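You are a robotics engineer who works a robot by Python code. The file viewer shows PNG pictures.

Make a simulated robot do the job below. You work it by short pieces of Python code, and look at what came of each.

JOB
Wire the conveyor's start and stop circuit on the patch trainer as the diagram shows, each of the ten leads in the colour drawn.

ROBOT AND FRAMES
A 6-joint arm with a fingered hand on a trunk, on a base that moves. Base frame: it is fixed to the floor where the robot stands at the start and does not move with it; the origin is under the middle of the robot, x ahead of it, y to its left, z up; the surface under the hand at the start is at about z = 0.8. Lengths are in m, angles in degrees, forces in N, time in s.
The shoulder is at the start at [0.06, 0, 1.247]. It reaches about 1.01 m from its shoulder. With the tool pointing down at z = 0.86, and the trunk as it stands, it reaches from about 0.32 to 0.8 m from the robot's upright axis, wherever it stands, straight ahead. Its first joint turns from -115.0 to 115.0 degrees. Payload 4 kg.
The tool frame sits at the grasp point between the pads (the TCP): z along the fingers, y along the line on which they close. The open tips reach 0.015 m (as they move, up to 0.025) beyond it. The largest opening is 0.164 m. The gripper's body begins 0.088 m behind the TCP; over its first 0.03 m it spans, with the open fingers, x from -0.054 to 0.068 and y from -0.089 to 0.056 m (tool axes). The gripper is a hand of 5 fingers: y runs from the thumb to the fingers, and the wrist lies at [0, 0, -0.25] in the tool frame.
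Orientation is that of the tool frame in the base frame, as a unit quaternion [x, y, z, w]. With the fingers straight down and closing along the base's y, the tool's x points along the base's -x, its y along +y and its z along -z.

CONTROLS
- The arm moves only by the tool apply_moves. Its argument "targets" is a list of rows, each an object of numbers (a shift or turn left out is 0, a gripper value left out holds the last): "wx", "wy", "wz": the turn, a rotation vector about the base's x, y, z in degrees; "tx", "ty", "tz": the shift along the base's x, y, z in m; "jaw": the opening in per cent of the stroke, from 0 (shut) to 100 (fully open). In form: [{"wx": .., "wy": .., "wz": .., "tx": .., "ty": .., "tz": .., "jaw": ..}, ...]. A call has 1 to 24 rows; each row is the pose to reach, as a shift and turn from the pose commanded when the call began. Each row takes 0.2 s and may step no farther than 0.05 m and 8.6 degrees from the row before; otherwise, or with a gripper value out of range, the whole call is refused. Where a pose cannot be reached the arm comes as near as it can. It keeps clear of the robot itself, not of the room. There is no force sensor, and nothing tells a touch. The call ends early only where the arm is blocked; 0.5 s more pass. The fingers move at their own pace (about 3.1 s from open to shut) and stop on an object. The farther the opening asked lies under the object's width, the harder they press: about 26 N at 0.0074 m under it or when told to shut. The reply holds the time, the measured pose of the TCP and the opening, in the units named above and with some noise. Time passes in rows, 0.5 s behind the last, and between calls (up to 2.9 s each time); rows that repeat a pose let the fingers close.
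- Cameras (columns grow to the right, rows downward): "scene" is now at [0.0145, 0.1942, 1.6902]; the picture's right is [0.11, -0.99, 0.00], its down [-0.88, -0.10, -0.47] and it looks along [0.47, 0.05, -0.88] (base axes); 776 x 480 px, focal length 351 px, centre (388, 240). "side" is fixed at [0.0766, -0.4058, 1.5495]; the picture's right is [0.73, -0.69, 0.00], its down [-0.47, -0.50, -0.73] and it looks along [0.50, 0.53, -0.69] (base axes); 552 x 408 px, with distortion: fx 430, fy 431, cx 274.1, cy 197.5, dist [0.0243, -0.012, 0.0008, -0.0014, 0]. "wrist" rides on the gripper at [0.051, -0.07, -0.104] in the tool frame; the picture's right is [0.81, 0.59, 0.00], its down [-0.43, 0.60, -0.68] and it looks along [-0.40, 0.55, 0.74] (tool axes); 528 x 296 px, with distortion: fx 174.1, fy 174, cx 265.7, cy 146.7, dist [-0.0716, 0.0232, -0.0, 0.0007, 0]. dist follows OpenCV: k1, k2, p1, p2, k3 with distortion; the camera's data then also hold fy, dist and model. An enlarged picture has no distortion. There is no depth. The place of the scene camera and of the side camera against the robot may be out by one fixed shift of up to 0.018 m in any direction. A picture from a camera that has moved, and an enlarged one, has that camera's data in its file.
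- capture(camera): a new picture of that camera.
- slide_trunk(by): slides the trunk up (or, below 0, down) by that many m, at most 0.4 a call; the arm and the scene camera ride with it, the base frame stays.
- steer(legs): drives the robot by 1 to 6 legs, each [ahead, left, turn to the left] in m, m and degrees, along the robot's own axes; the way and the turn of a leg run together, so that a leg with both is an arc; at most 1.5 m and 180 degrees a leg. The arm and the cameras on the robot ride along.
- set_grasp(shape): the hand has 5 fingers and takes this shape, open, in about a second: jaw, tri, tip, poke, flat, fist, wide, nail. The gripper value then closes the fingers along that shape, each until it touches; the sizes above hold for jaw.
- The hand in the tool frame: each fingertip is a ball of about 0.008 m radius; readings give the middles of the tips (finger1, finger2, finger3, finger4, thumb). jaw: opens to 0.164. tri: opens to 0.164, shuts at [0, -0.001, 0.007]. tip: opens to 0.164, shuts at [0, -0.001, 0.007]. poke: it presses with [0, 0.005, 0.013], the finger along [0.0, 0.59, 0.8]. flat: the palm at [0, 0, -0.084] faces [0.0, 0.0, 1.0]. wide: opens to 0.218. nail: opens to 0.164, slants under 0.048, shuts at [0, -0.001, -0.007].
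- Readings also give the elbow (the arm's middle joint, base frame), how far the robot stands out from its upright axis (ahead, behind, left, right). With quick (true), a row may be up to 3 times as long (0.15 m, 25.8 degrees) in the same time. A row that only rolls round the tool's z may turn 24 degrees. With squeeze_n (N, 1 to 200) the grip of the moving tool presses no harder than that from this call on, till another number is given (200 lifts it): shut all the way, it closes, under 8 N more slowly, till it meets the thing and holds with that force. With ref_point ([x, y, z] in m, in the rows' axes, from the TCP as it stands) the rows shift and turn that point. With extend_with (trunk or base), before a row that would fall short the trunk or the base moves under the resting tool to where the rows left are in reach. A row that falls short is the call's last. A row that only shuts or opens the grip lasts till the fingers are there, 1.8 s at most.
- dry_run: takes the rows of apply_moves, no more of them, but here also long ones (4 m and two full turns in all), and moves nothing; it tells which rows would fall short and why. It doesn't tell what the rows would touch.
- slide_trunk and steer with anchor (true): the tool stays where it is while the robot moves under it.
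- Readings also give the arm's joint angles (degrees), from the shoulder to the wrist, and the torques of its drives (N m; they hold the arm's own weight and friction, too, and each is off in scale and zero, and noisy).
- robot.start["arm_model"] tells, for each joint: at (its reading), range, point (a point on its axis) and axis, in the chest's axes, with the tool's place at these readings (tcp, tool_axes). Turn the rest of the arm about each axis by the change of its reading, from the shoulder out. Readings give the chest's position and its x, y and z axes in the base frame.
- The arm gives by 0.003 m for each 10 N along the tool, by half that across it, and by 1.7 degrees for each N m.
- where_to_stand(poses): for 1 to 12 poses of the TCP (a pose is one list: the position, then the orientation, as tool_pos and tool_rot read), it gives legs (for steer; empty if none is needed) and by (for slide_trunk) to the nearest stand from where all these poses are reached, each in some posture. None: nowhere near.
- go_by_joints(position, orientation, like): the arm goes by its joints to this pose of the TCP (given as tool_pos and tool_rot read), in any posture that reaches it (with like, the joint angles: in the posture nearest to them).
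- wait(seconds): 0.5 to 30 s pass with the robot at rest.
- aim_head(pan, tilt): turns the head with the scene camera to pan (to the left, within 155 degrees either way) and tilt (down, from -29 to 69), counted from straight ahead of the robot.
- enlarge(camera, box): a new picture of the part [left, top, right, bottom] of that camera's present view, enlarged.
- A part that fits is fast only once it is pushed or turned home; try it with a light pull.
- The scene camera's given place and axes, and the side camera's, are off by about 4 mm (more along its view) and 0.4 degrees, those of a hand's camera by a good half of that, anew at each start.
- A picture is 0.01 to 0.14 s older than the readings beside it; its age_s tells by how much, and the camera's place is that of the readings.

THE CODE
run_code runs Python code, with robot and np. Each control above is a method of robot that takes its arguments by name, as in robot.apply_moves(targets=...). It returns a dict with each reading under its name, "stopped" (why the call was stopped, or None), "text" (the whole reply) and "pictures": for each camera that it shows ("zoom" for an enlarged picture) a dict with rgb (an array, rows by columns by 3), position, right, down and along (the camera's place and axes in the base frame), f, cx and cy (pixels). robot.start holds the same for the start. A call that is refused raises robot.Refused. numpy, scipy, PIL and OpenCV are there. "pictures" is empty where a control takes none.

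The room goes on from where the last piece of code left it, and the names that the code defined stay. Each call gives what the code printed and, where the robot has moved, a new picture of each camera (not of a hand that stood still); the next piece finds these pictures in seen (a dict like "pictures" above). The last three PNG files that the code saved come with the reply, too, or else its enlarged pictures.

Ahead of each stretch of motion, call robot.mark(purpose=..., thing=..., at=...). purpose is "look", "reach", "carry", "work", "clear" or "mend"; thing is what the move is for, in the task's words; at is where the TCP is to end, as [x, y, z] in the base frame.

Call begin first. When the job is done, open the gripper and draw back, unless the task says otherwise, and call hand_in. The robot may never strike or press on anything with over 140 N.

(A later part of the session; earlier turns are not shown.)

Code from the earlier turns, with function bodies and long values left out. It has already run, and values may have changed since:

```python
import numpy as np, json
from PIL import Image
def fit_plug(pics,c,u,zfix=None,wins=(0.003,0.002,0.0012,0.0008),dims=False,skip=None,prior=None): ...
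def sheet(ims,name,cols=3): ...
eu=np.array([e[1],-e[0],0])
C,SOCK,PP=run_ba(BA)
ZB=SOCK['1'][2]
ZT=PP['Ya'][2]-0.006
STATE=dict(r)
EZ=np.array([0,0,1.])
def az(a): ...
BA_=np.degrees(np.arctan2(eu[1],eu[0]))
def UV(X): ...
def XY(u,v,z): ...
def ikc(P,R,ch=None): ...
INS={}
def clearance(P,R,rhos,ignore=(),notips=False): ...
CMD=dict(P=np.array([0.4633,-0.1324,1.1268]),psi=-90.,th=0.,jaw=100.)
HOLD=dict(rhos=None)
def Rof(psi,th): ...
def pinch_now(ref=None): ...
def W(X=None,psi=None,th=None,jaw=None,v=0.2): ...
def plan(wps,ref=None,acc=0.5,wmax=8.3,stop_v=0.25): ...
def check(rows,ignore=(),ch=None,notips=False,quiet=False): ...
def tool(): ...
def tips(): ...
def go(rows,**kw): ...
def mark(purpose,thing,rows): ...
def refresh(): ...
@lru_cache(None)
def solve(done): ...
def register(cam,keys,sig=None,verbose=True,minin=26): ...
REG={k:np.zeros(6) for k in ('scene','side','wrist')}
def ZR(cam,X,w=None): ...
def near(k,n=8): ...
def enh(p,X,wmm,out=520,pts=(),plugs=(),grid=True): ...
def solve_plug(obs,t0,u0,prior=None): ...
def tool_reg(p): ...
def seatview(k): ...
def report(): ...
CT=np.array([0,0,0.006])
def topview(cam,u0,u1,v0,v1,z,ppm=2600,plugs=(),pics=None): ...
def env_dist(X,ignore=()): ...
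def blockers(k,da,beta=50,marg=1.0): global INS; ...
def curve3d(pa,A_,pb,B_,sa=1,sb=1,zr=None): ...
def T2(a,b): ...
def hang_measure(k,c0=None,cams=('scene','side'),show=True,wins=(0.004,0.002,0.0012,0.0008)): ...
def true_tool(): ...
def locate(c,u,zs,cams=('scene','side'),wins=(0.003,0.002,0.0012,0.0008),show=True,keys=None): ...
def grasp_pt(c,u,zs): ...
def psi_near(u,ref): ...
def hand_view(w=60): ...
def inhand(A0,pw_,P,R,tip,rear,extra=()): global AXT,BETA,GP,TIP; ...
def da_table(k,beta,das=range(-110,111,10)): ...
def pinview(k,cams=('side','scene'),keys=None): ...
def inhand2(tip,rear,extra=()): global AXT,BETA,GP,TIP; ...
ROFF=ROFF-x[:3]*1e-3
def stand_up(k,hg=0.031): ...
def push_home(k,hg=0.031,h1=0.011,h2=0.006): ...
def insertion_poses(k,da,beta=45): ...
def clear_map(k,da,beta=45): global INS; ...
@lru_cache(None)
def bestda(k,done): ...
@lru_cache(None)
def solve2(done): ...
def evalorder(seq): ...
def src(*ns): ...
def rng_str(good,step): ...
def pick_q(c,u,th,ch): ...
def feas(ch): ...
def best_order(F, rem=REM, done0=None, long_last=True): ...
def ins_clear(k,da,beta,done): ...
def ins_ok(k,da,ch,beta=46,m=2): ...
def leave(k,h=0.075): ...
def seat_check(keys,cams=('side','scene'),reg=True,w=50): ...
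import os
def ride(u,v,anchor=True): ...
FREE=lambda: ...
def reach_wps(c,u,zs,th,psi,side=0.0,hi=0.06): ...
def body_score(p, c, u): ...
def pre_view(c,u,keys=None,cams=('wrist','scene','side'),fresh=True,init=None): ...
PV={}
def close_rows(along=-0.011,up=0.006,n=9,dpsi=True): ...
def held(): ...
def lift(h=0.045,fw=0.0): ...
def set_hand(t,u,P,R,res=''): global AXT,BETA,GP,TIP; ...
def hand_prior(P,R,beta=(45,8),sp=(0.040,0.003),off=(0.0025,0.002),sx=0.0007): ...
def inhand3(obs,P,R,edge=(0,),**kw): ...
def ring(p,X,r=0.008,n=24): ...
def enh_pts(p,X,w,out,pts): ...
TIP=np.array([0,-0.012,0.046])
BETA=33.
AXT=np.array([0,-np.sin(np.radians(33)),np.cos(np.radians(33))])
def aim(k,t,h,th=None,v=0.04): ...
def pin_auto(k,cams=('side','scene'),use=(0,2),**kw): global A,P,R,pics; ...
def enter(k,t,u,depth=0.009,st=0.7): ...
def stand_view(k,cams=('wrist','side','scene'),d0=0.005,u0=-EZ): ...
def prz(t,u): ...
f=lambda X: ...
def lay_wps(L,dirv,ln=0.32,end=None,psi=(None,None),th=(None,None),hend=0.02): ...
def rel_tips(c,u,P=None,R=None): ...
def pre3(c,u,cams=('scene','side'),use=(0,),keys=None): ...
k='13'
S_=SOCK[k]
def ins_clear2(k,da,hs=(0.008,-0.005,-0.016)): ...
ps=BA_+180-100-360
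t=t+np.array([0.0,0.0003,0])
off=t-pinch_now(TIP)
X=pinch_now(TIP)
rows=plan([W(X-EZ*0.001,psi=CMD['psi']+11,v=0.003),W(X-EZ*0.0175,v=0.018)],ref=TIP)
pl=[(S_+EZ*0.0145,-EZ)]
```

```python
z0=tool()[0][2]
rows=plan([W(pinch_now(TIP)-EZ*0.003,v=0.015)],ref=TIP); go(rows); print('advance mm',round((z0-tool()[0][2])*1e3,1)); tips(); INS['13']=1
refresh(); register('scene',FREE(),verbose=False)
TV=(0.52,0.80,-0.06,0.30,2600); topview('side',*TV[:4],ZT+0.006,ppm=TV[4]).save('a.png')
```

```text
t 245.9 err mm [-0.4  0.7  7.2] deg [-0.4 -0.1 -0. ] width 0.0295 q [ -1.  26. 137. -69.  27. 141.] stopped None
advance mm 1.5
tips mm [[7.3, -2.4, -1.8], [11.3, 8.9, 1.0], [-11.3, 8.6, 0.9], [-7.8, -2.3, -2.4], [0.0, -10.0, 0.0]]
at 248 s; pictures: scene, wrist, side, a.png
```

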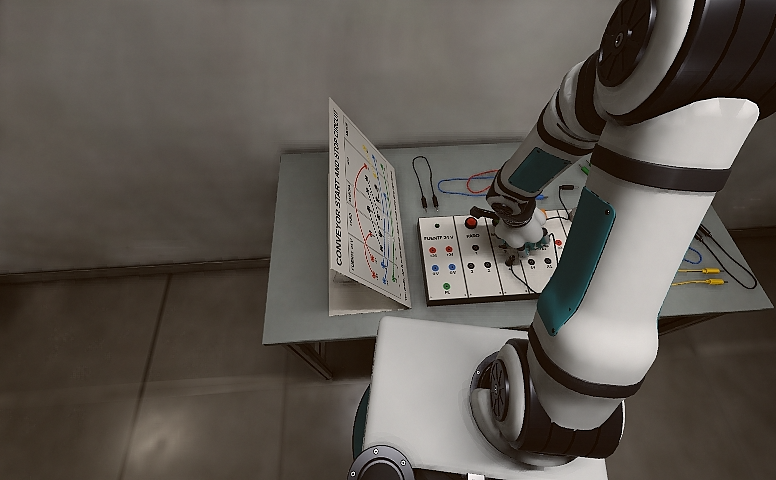

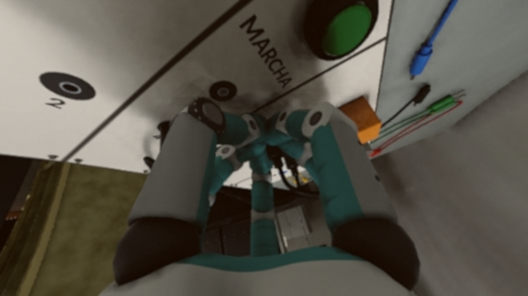

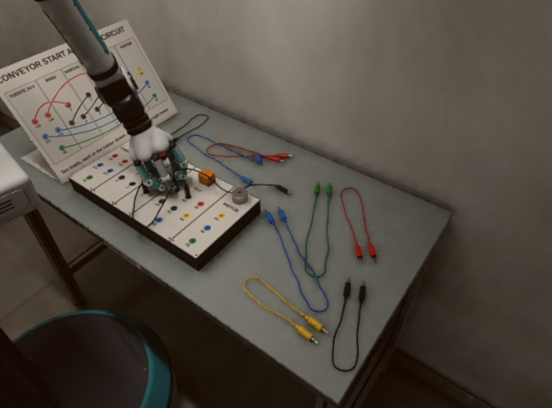

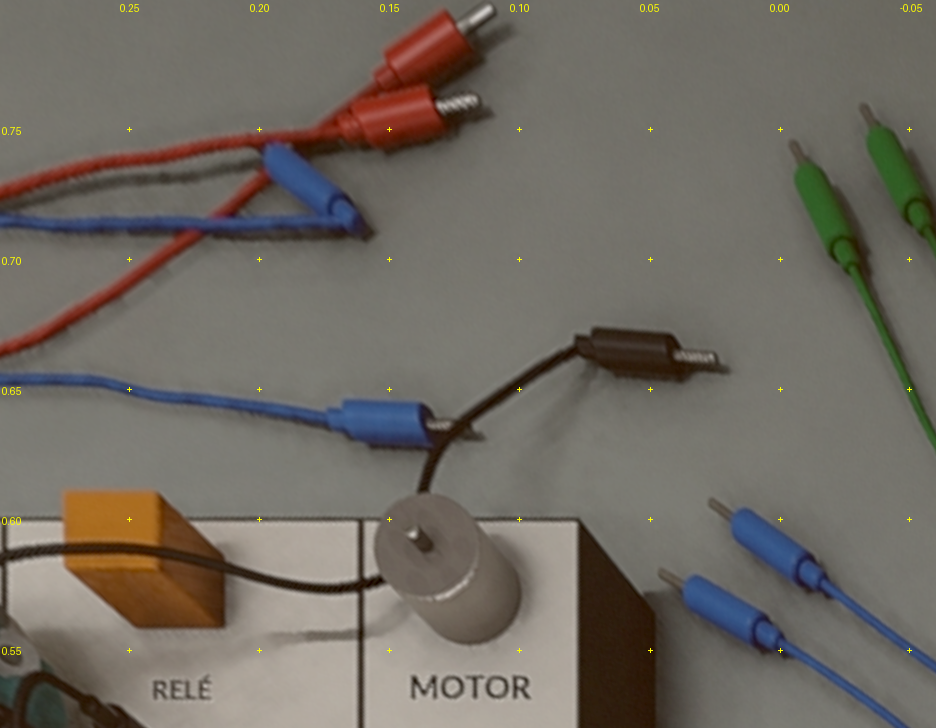

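```python
HOLD['rhos']=None; X=pinch_now(TIP); X=np.array([X[0],X[1],S_[2]])
rows=plan([W(X-EZ*0.017,jaw=0,v=0.04),W(X-EZ*0.0135,jaw=13,v=0.04),W(X-EZ*0.002,jaw=21,th=-21,v=0.05),W(X+EZ*0.025,jaw=25,th=-12,v=0.1),W(X+EZ*0.06+eu*0.005,jaw=27,th=0,v=0.15)],ref=TIP)
print([(round(w['jaw']),round((w['P']-S_)[2]*1e3)) for w in rows]); check(rows,ignore=('plug 13',))
mark('clear','black plug in socket 13',rows); go(rows); tips()
seat_check(['13'])
X=XY(0.60,0.11,ZT+0.03); pics=[ZR('side',X,90),ZR('scene',X,90)]; A=[enh(p,X,200,out=700) for p in pics]
sheet([Image.open('a.png'),(sheet([a[0] for a in A],'b.png'),Image.open('b.png'))[1]],'a.png',1); os.remove('b.png')
```

```text
[(0, 14), (2, 19), (8, 20), (14, 22), (20, 30), (23, 44), (25, 63), (26, 84), (27, 95)]
9 rows; joints [ -1.  15. 128. -69.  24.  58.] [ 16.  27. 137.   0.  36. 141.] jump 23 OK | nearest [(-4.0, 'board', 'f5tip', 0), (8.1, 'plug 4', 'f4', 0), (12.2, 'plug A1t', 'f3tip', 4)]
t 255.6 err mm [ 1.3 -1.5  0.8] deg [-0.1  0.2  0. ] width 0.0439 q [ 16.  15. 128.  -0.  37.  58.] stopped None
tips mm [[29.9, -9.8, 7.6], [17.8, 23.8, 6.6], [-18.0, 24.4, 6.2], [-27.8, -9.2, 7.1], [-0.2, -30.1, 6.5]]
at 256 s; pictures: scene, wrist, side, a.png
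```

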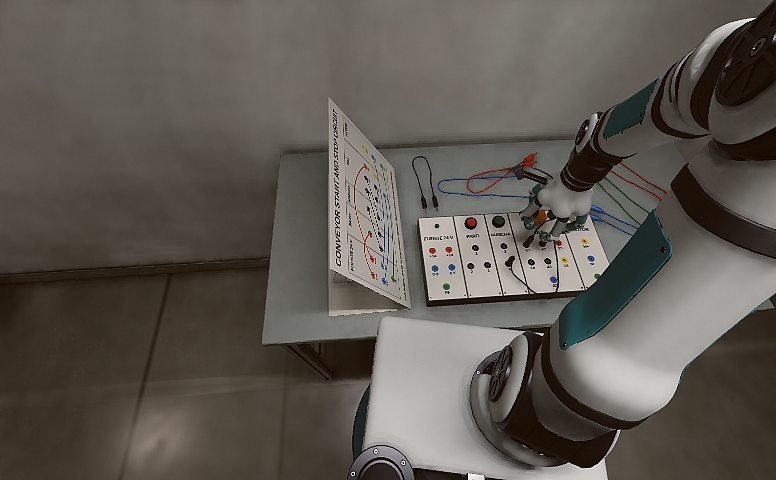

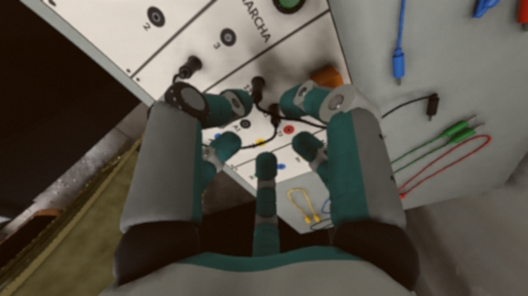

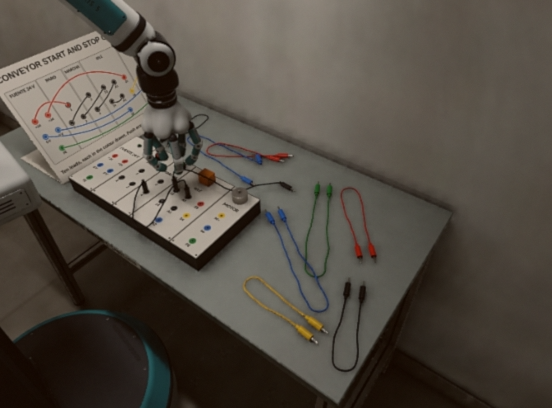

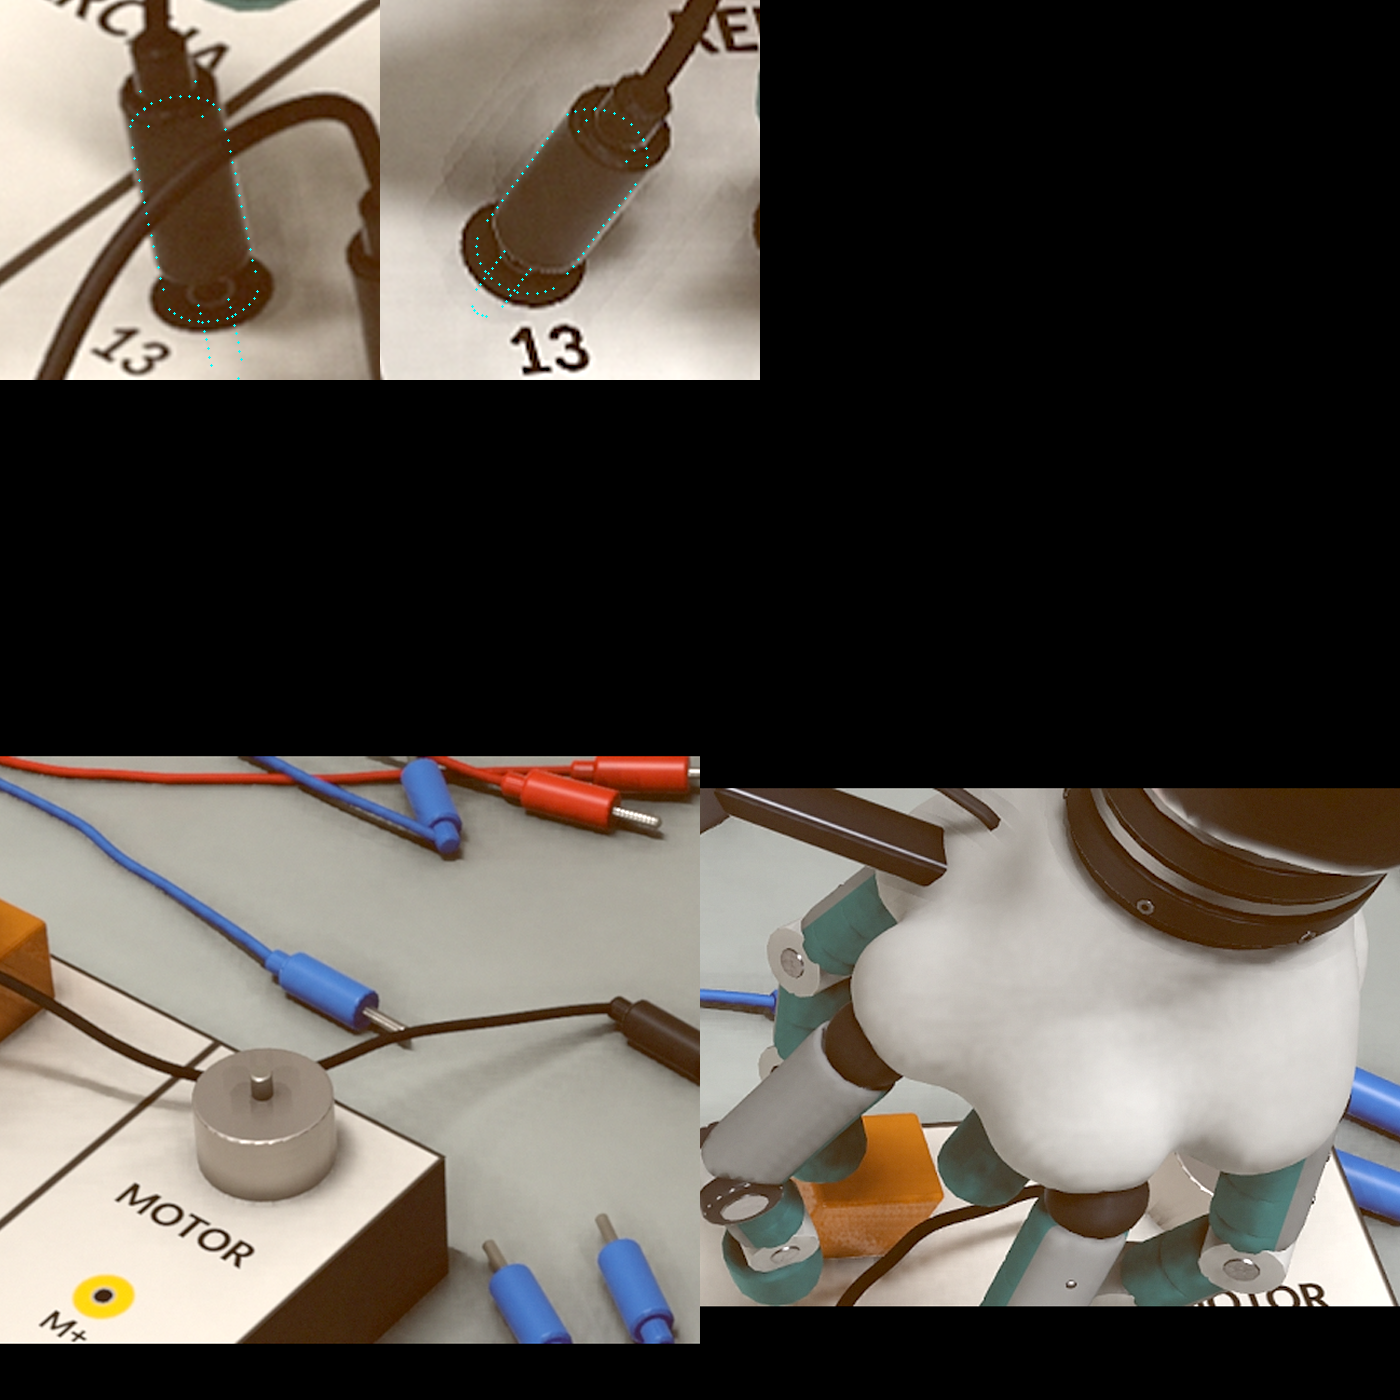

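```python
register('wrist',FREE(),verbose=False); P,R=true_tool(); off=P-CMD['P']; print(np.round(off*1e3,1)); off[2]=0
ps=BA_+180-100-360
rows=plan([W(S_+EZ*0.052-off,psi=ps,jaw=21,v=0.08),W(S_+EZ*0.027-off,jaw=19,v=0.05)],ref=CT); check(rows,ignore=('plug 13',))
def push_rows(k,h1=0.007,sink=0.003):
    rows=[dict(CMD,jaw=0.,P=CMD['P']-EZ*sink*f) for f in (0,0.25,0.5,0.8,1,1)]
    sv=dict(CMD); CMD.update(rows[-1]); X=pinch_now(CT); rows+=plan([W(np.array([X[0],X[1],SOCK[k][2]+h1]),v=0.022)],ref=CT); CMD.update(sv); return rows
sv=dict(CMD); CMD.update(rows[-1]); rows+=push_rows(k); CMD.update(sv)
mark('mend','black plug, pushed home in socket 13',rows); go(rows,squeeze_n=200); tips(); A,hw,hd,hs=seatview(k)
```

```text
[ 0.8 -0.7  0.6]
6 rows; joints [ 15.  16. 129.   0.  27.  64.] [ 16.  23. 131.   0.  35.  74.] jump 7 OK | nearest [(5.0, 'plug A1t', 'f2', 5), (17.7, 'board', 'f1tip', 5), (25.6, 'plug 4', 'f4', 5)]
t 260.6 err mm [ 2.6  0.  12.5] deg [-0.5 -0.  -0. ] width 0.0051 q [ 15.  24. 130.  -1.  26.  75.] stopped None
tips mm [[10.5, -3.2, 6.8], [6.3, 9.3, 6.8], [-6.6, 9.7, 6.9], [-12.0, -4.7, 6.9], [-0.1, -10.0, 6.2]]
tips over socket [[11.7, 1.8, 19.2], [5.4, -9.8, 19.3], [-7.4, -8.0, 19.3], [-10.2, 7.1, 19.1], [2.4, 10.3, 19.8]]
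at 261 s; pictures: scene, wrist, side, a.png
```

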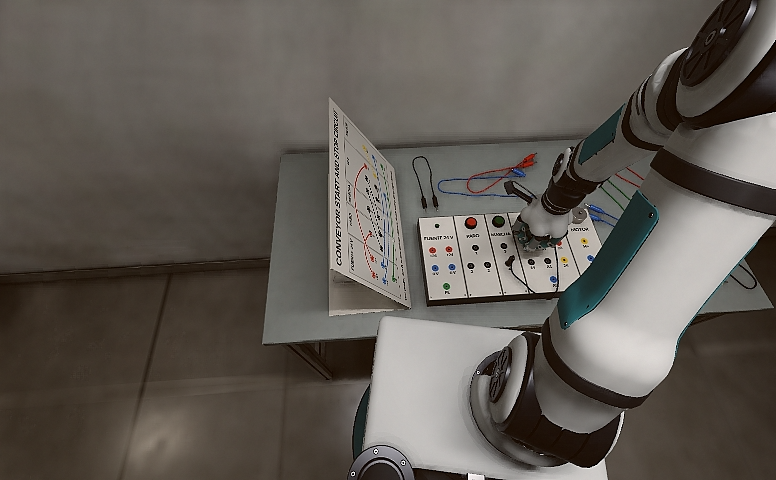

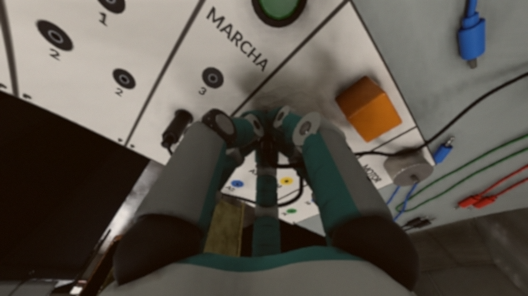

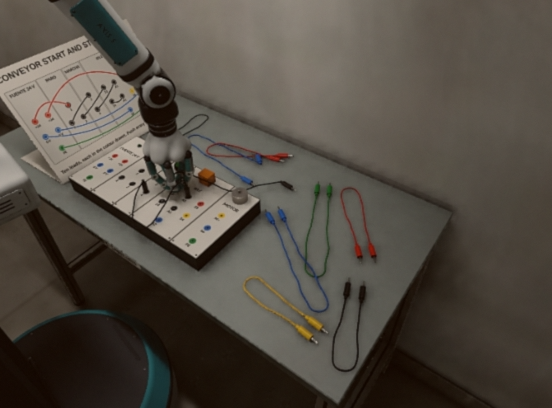

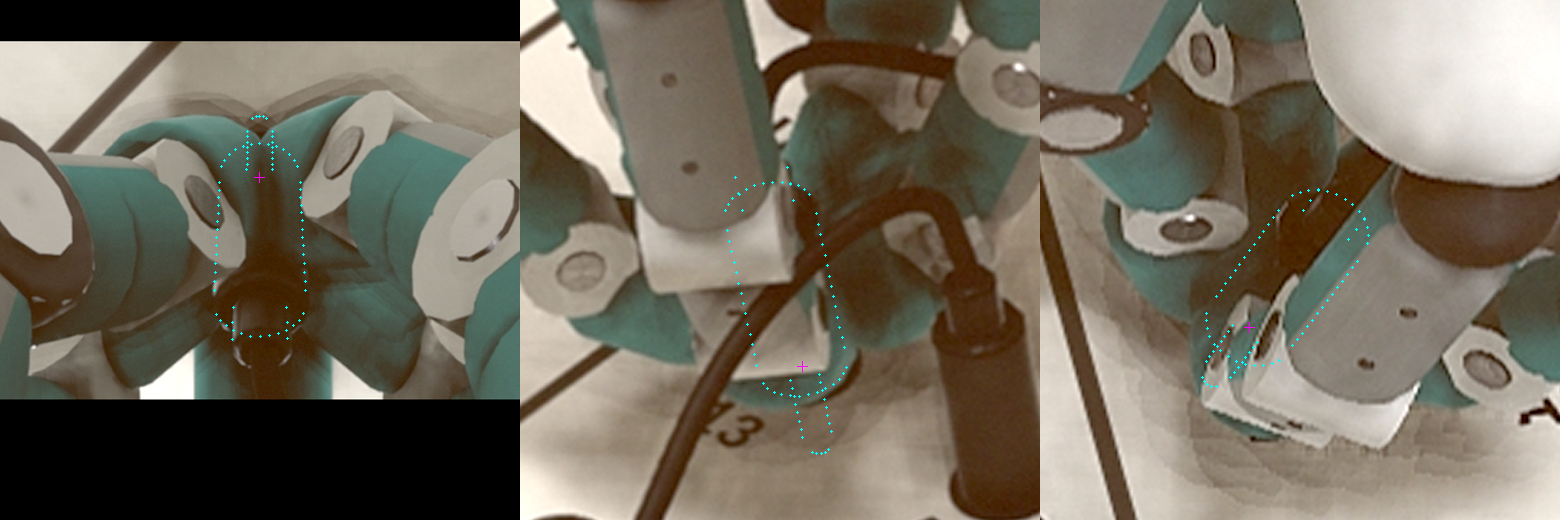

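```python
refresh(); register('side',FREE(),verbose=False)
def locate_ms(c,u,cam='side',zs=ZT,spread=0.004):
    p=ZR(cam,c,130 if cam=='wrist' else None); L=np.cross(EZ,u); cands=[]
    for dl in (-spread,0,spread):
        for da in (-spread,0,spread):
            try: c2,u2,info=fit_plug([p],c+L*dl+u*da,u,zfix=zs+0.006,wins=(0.002,0.0012,0.0008))
            except Exception: continue
            cands.append((body_score(p,c2,u2)+info['n'][0]/100-info['med']*2,c2,u2,info))
    sc,c2,u2,info=max(cands,key=lambda x:x[0]); print('plug uv',np.round(UV(c2),4),'dir',round(np.degrees(np.arctan2(u2[1],u2[0]))-BA_,1),info['n'],info['med'],round(sc,2)); return c2,u2,p
TV=(0.52,0.76,-0.04,0.26,3000); im=topview('side',*TV[:4],ZT+0.006,ppm=TV[4])
X=XY(0.62,0.08,ZT+0.03); pics=[ZR('side',X,90),ZR('wrist',X,200)]; A=[enh(p,X,200,out=720) for p in pics]
sheet([im,A[0][0],A[1][0]],'a.png')
```

```text
at 261 s; pictures: none, as the robot has not moved
```

```python
sheet([im,A[0][0],A[1][0]],'c.png'); print(im.size,os.listdir('.'))
```

```text
(900, 720) ['now.json', '.link', '.new', 'a.png', '.mark', 'c.png', '.shown', 'printed.txt', 'pics']
at 261 s; pictures: none, as the robot has not moved
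```

View /workdir/runs/start0/c.png

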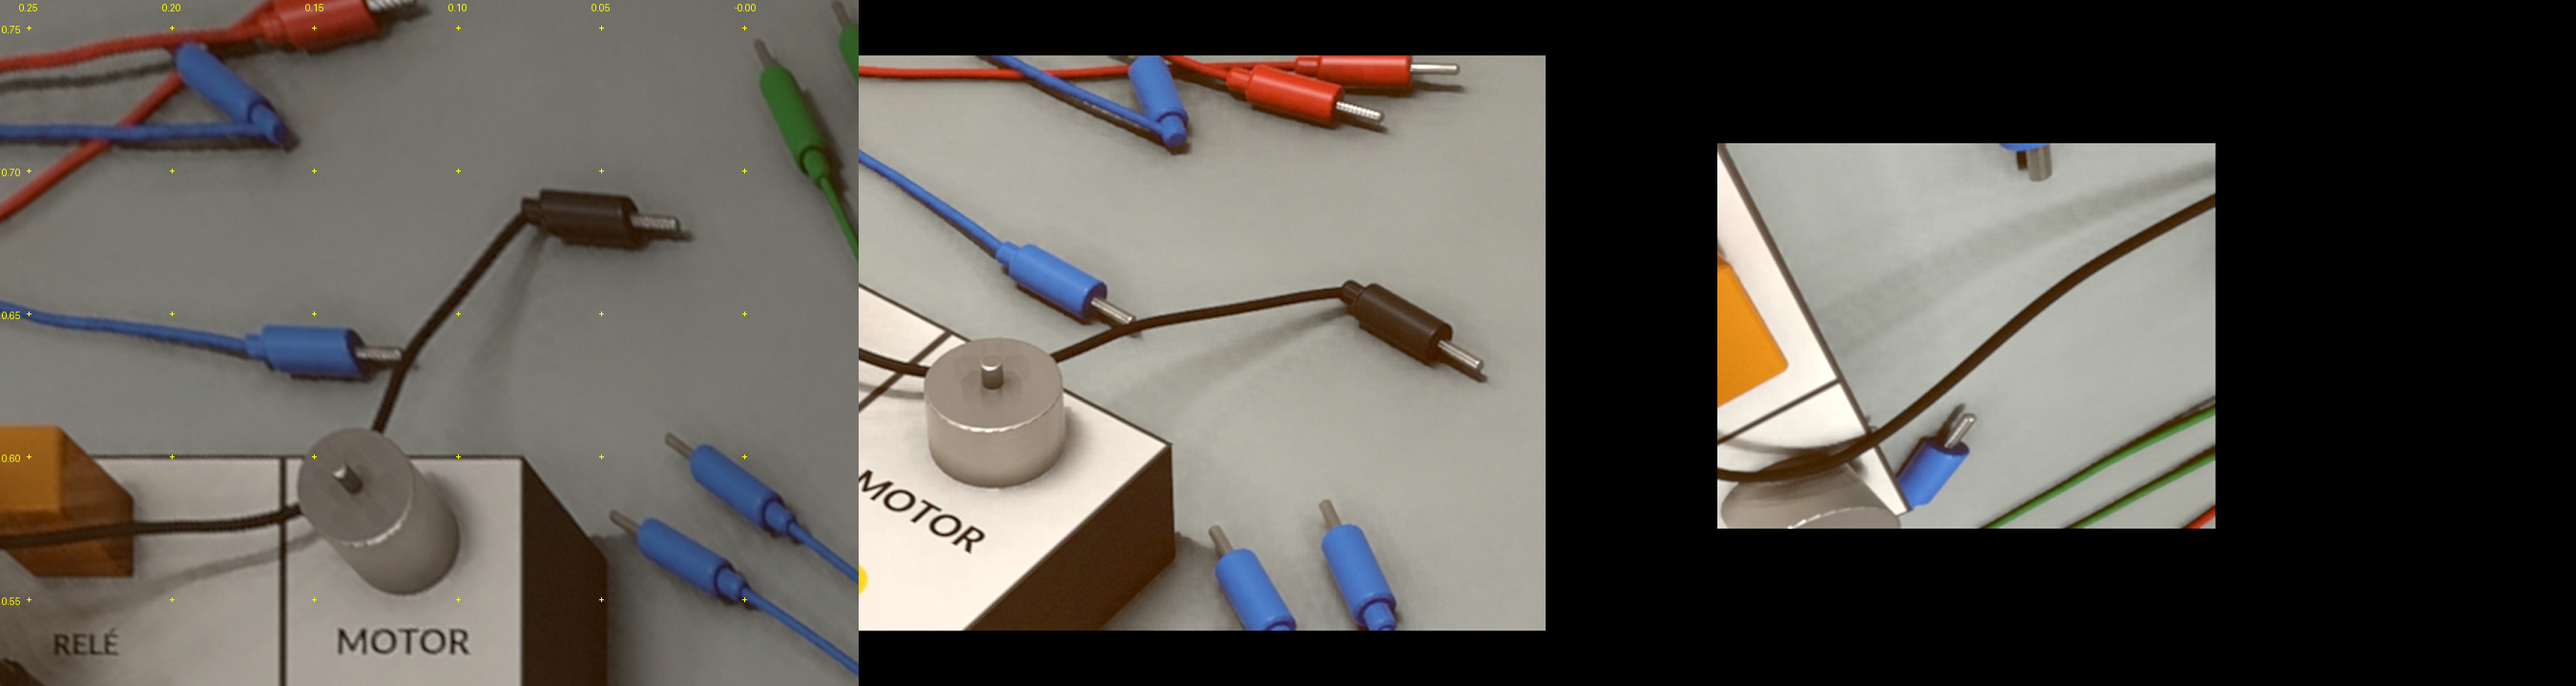

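```python
c,u,p=locate_ms(XY(0.684,0.056,ZT+0.006),az(BA_-95))
def leave_rows(k,h=0.07):
    """unload to about 4 N, open on the spot, then rise"""
    ez=tool()[0][2]-ROFF[2]-CMD['P'][2]; P1=CMD['P']+EZ*max(ez-0.0015,0)
    rows=[dict(CMD,P=(CMD['P']+P1)/2,jaw=0.),dict(CMD,P=P1,jaw=7.),dict(CMD,P=P1,jaw=14.),dict(CMD,P=P1+EZ*0.001,jaw=19.),dict(CMD,P=P1+EZ*0.003,jaw=20.)]
    return rows
def then(rows,f):
    sv=dict(CMD); CMD.update(rows[-1])
    try: return rows+f()
    finally: CMD.update(sv)
def over(c,u,zs,h): return grasp_pt(c,u,zs)+u*0.002+EZ*h
r1=leave_rows('13'); psi=psi_near(u,-90); Xp=pinch_now()
rows=then(r1,lambda:plan([W(np.array([Xp[0],Xp[1],ZB+0.045]),jaw=22,v=0.1),W(np.array([Xp[0],Xp[1],ZB+0.095])+eu*0.01,psi=CMD['psi']+10,jaw=27,v=0.15),W(XY(0.64,0.09,ZB+0.085),psi=psi-25,th=32),W(over(c,u,ZT,0.028),psi=psi,th=44,v=0.1)]))
if check(rows,ignore=('plug 13',)):
    mark('clear','black plug in socket 13',rows[:9]); go(rows[:9]); mark('reach','other plug of the black lead',rows); go(rows[9:])
    c,u,p=locate_ms(c,u,spread=0.006); c2,u2=pre_view(c,u)
    im0=Image.open('a.png').copy(); seat_check(['13'],cams=('side',),reg=False); sheet([im0,Image.open('a.png')],'a.png',1)
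```

```text
plug uv [0.6847 0.0528 0.8035] dir -95.1 [53] 0.066 1.79
34 rows; joints [  7.  15.  82. -63.  25. -62.] [ 18.  58. 130.   2.  66.  74.] jump 9 OK | nearest [(2.8, 'plug A1t', 'f2', 3), (3.2, 'board', 'f1tip', 0), (21.3, 'plug 4', 'f4', 3)]
t 263.3 err mm [ 1.5 -1.2 -1.4] deg [0.1 0.2 0.1] width 0.0425 q [ 15.  13. 129.   0.  38.  62.] stopped None
t 269.1 err mm [ 1.5 -0.2 -0.9] deg [ 0.3  0.  -0.1] width 0.0429 q [  8.  57.  84. -63.  49. -55.] stopped None
plug uv [0.6839 0.0533 0.8035] dir -94.0 [44] 0.095 1.47
true-cmd [2.7 2.5 0.2] plug moved [1.8 2.3 0. ] -2.5 0.134 [62] 1.55 | tips along/left/up [[-8.4, -15.4, 31.8], [-8.7, 19.9, 31.1]]
at 269 s; pictures: scene, wrist, side, a.png
```

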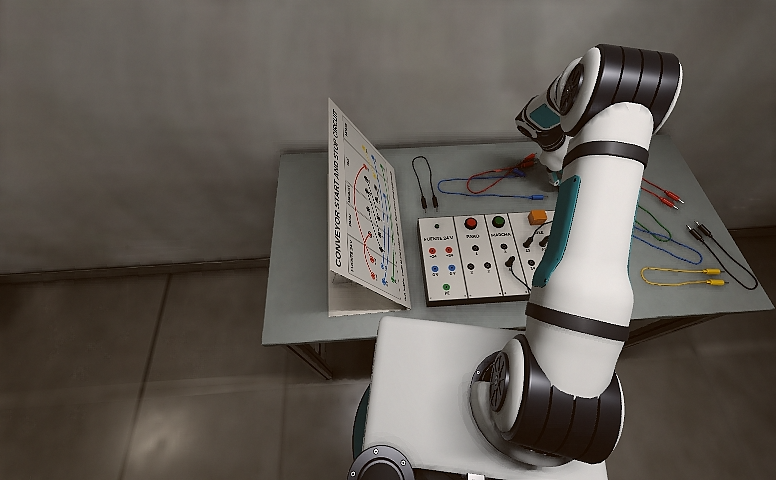

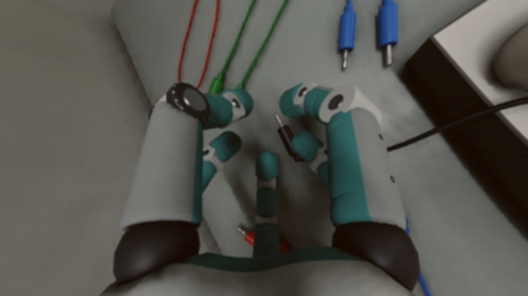

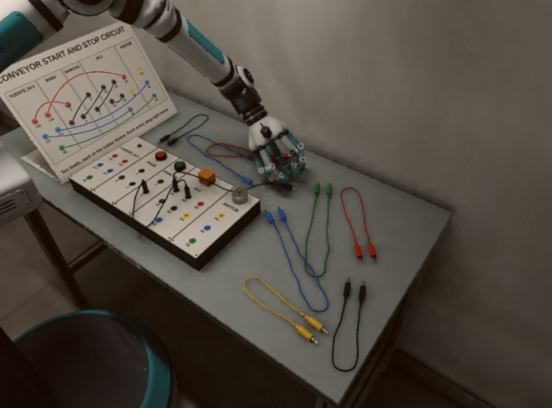

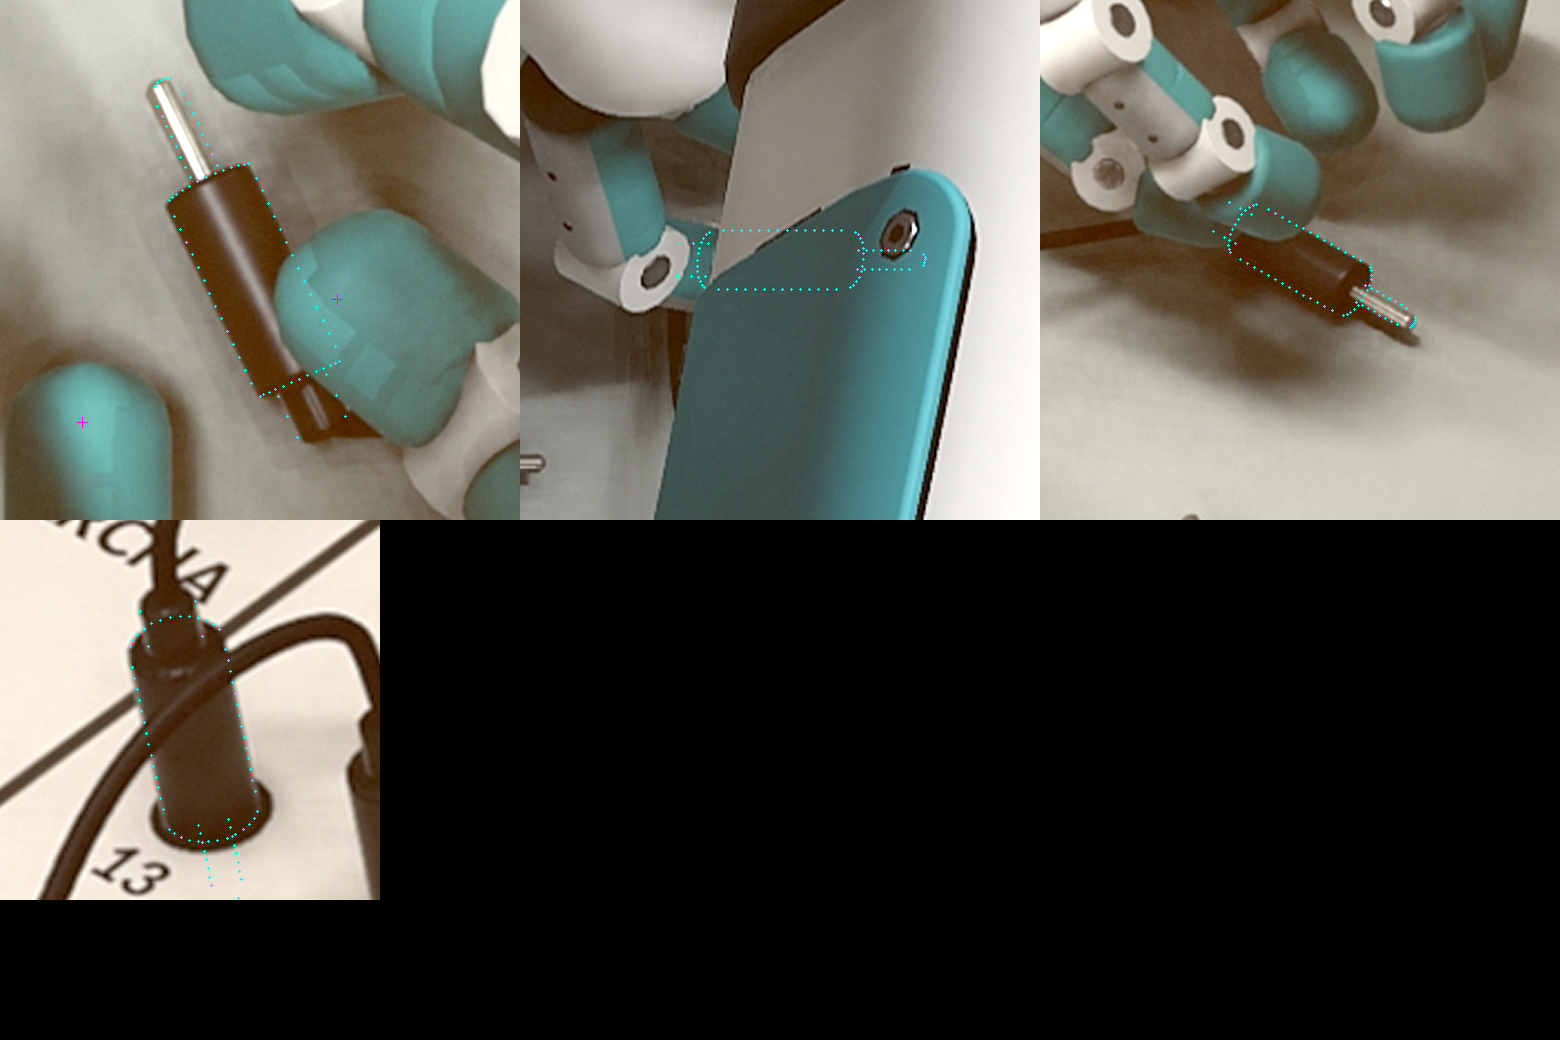

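```python
def pre_view(c,u,keys=None,cams=('wrist','scene','side'),fresh=True,init=None,spread=0.004):
    if fresh: refresh()
    REG['wrist']=np.zeros(6)
    P,R=true_tool(); T=P+np.array(STATE['fingertips'])@R.T; L=np.cross(EZ,u)
    hw=ZR('wrist',c,130); cands=[]
    for dl,da in ([init] if init else [(a,b) for a in (-spread,0,spread) for b in (-spread*.75,0,spread*.75)]):
        try: c2,u2,info=fit_plug([hw],c+L*dl+u*da,u,zfix=c[2],wins=(0.002,0.0012,0.0008))
        except Exception: continue
        cands.append((body_score(hw,c2,u2)+info['n'][0]/100-info['med']*2,c2,u2,info))
    sc,c2,u2,info=max(cands,key=lambda x:x[0]); L=np.cross(EZ,u2)
    tl=np.array([[(t-c2)@u2,(t-c2)@L,t[2]-c2[2]+0.006] for t in T[1:3]]); PV.update(tl=tl,u=u2,c=c2,sc=sc)
    print('true-cmd',np.round((P-CMD['P'])*1e3,1),'plug moved',np.round((c2-c)*1e3,1),round(np.degrees(np.arcsin(np.cross(u,u2)[2])),1),info['med'],info['n'],round(sc,2),'| tips along/left/up',np.round(tl*1e3,1).tolist())
    sheet([enh(hw,c,70,plugs=[(c2,u2)],pts=T[1:3])[0]]+[enh(ZR(cam,c),c,110,plugs=[(c2,u2)])[0] for cam in cams[1:]],'a.png'); return c2,u2
def down_rows(along=-0.0098,up=0.009,side=0.0,jaw=26.5):
    m=PV['tl'].mean(0); u=PV['u']; L=np.cross(EZ,u); d=u*(along-m[0])+L*(side-m[1])+EZ*(up-m[2]); X=pinch_now()
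    ps=CMD['psi']+np.clip(psi_near(u,CMD['psi'])-CMD['psi'],-10,10)
    return plan([W(X+d*[1,1,0.45],psi=ps,v=0.05),W(X+d,jaw=CMD['jaw'] if abs(jaw-CMD['jaw'])<2 else jaw,v=0.04)])
rows=down_rows(); check(rows,notips=True); go(rows); c2,u2=pre_view(c2,u2,cams=('wrist','side'))
```

```text
3 rows; joints [  7.  58.  82. -64.  50. -54.] [  7.  60.  83. -63.  50. -53.] jump 2 OK | nearest [(2.6, 'table', 'f2', 2), (51.3, 'board', 'f1', 2), (55.6, 'motor', 'f1', 2)]
t 270.2 err mm [ 0.8 -0.3 -0.4] deg [0.2 0.1 0. ] width 0.0429 q [  7.  60.  82. -63.  50. -54.] stopped None
true-cmd [1.4 1.6 1.1] plug moved [-0.6 -0.3  0. ] 0.5 0.123 [67] 1.71 | tips along/left/up [[-9.7, -18.4, 10.3], [-8.8, 16.9, 9.5]]
at 270 s; pictures: scene, wrist, side, a.png
```

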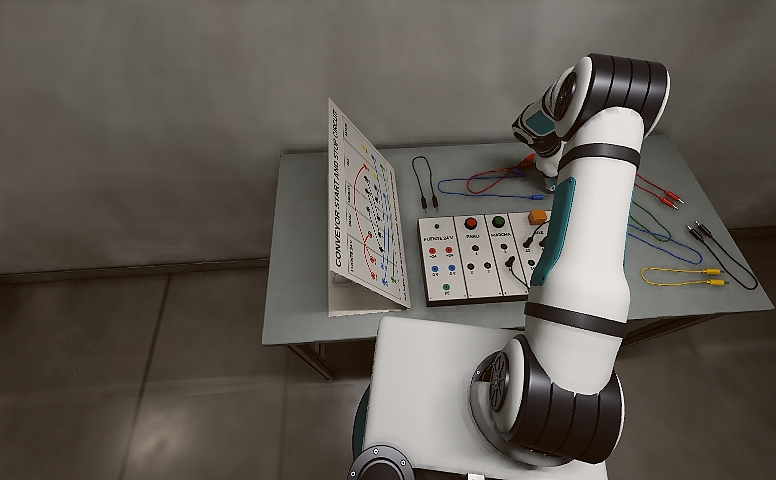

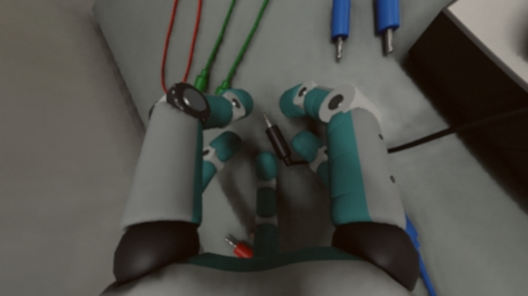

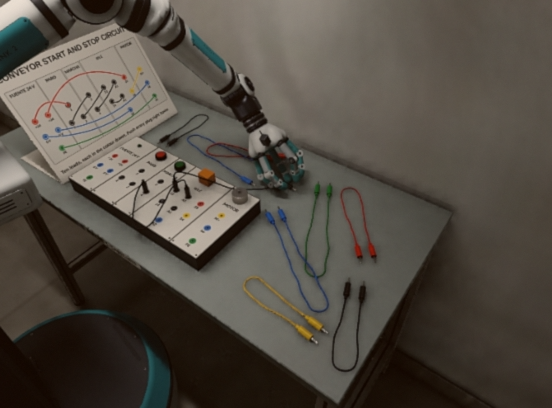

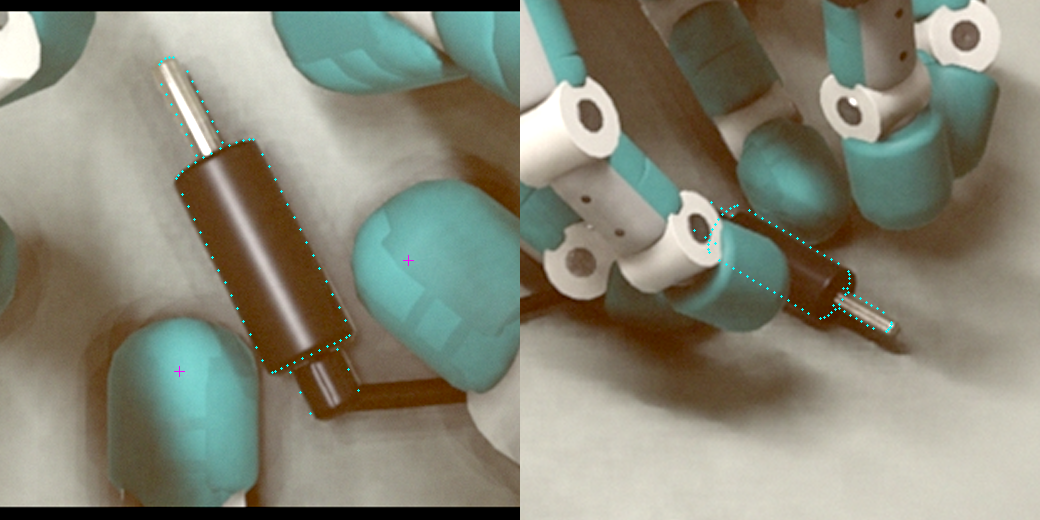

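```python
def close_rows(along=-0.0095,up=0.0055,n=8):
    m=PV['tl'].mean(0); u=PV['u']; L=np.cross(EZ,u); d=u*(along-m[0])-L*m[1]+EZ*(up-m[2]); print('shift',np.round(d*1e3,1))
    return [dict(CMD,P=CMD['P']+d*[1,1,0.4],jaw=21.),dict(CMD,P=CMD['P']+d*[1,1,0.8],jaw=14.)]+[dict(CMD,P=CMD['P']+d,jaw=0.)]*n
def pinch_lift(what,k,h=0.045,**kw):
    global A,pics,P,R
    rows=close_rows(**kw); go(rows,squeeze_n=10)
    if held():
        rows=lift(h); robot.mark(purpose='carry',thing=what+' to socket '+k,at=[float(x) for x in SOCK[k]+EZ*0.03]); go(rows); tips(); HOLD['rhos']=np.array(STATE['fingertips'])
    A,pics,P,R=hand_view()
pinch_lift('black plug','2R')
```

```text
shift [ 0.7  0.3 -4.4]
t 273.2 err mm [ 0.7 -0.4  0.4] deg [0.1 0.1 0. ] width 0.0003 q [  7.  60.  82. -63.  49. -53.] stopped None
tips mm [[8.0, 1.7, 10.8], [12.7, 11.9, 8.1], [-8.7, 7.5, 7.5], [-8.6, -2.1, 11.1], [0.5, -5.1, 10.3]]
t 274.4 err mm [ 0.8 -1.7  0.6] deg [0.1 0.1 0.3] width 0.0003 q [  7.  55.  84. -61.  51. -57.] stopped None
tips mm [[8.0, 1.7, 10.8], [12.7, 11.9, 8.1], [-8.7, 7.5, 7.5], [-8.6, -2.1, 11.1], [0.5, -5.1, 10.3]]
at 275 s; pictures: scene, wrist, side, a.png
```

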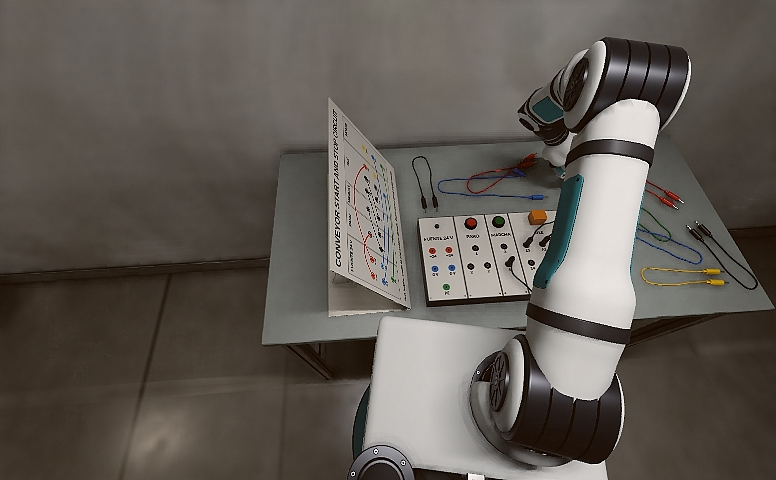

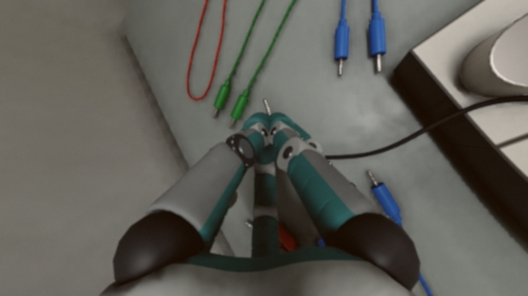

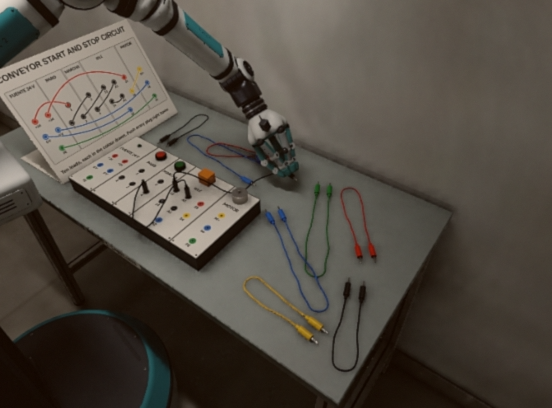

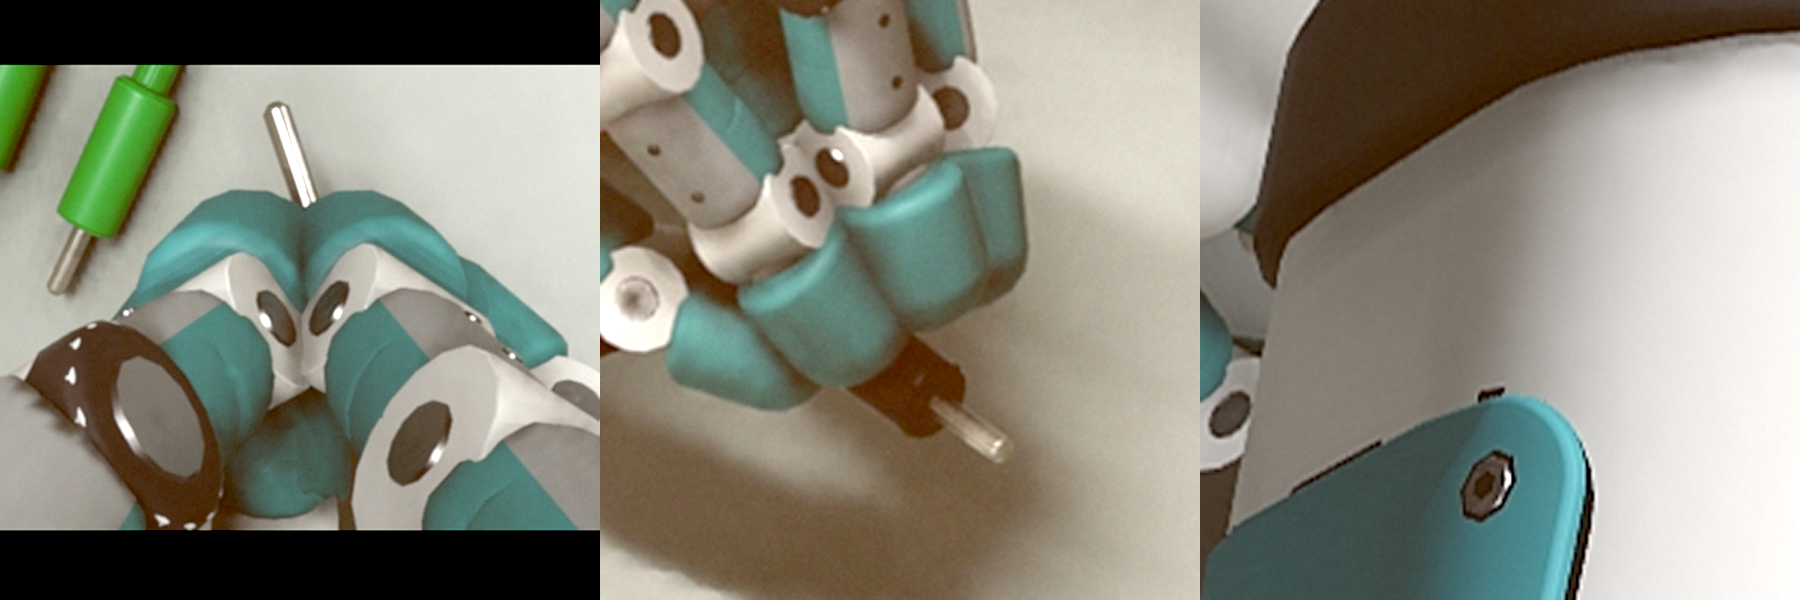

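```python
t,u=inhand3([(0,(275,102),0.0),(1,(409,456),0.0),(1,(335,402),0.016)],P,R,edge=(0,1),beta=(40,8),sp=(0.042,0.005),off=(0.004,0.004),sx=0.003)
c=t-u*0.0305
sheet([enh(pics[0],c,70,out=500,plugs=[(c,u)])[0],enh(pics[1],c,70,out=500,plugs=[(c,u)])[0]],'a.png')
for x in np.array(STATE['fingertips']): s=(TIP-x)@AXT; print(round(s*1e3,1),round(np.linalg.norm(TIP-AXT*s-x)*1e3,1))
```

```text
tip [  6.6 -10.8  41.6] axis [ 0.033 -0.694  0.719] beta 44.0 pinch from tip 38.7 off axis 8.7 thumb behind tip 26.7 [ 0.67  0.    0.68 -0.3  -0.09 -0.06  0.22  0.19  0.24 -0.13  0.1 ]
tip [ 5.4 -9.6 43. ] axis [-0.012 -0.64   0.769] beta 39.8 pinch from tip 39.4 off axis 7.7 thumb behind tip 28.0 ([32, 50], 0.131)
32.0 12.2
40.7 9.0
38.1 17.4
29.1 20.5
28.0 18.3
at 275 s; pictures: a.png
```

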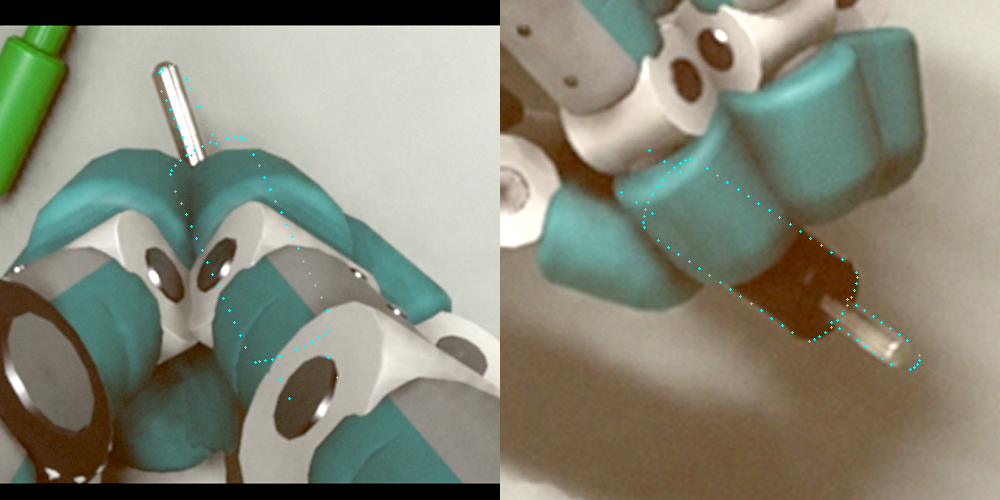

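```python
TIP=np.array([0.0045,-0.0105,0.042]); BETA=42.; AXT=np.array([0,-np.sin(np.radians(42)),np.cos(np.radians(42))])
k='2R'; S_=SOCK[k]; ps=BA_+180-92-360
rows=plan([W(XY(0.61,0.10,ZB+0.13),psi=-130,th=22),W(XY(0.57,0.23,ZB+0.17),psi=-200,th=0),W(XY(0.57,0.345,ZB+0.075),psi=-258,th=-22),W(XY(0.47,0.345,ZB+0.04),psi=ps,th=-40,v=0.15),W(S_+EZ*0.014,th=-BETA,v=0.08)],ref=TIP)
if check(rows):
    mark('carry','black plug to socket 2',rows); go(rows); tips(); A,pics,P,R,t,u=pinview(k,keys=FREE())
```

```text
31 rows; joints [-32.  10.  79. -56.  43. -62.] [ 15.  54. 140.   0.  73. 162.] jump 16 OK | nearest [(32.2, 'board', 'f5tip', 30), (46.6, 'plug 4', 'f2tip', 30), (60.9, 'PARO', 'f5tip', 25)]
t 281.9 err mm [ 0.3 -1.  -0.3] deg [ 0.2  0.1 -0.2] width 0.0003 q [-32.  25. 140. -53.  50. 161.] stopped None
tips mm [[8.1, 1.7, 9.6], [12.7, 11.9, 8.1], [-8.7, 7.5, 7.5], [-8.6, -2.1, 11.1], [0.5, -5.1, 10.3]]
wrist 1(-1.2,-4.2|8.4,48) 3(-0.6,-7.1|8.3,48) 0R(-4.0,-2.1|8.4,44) 2L(-3.5,-3.8|8.5,48) 2R(-3.1,-5.3|8.4,48) PEL(-6.1,-1.5|8.3,48)
 -> [ 0.71 -4.4   0.74  0.15  0.07  0.01] rms 0.51
true-cmd [1.2 0.1 1.4] tip-socket [ 0.91  0.03 15.38] axis [-0.0043 -0.0015 -1.    ]
at 287 s; pictures: scene, wrist, side, a.png
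```

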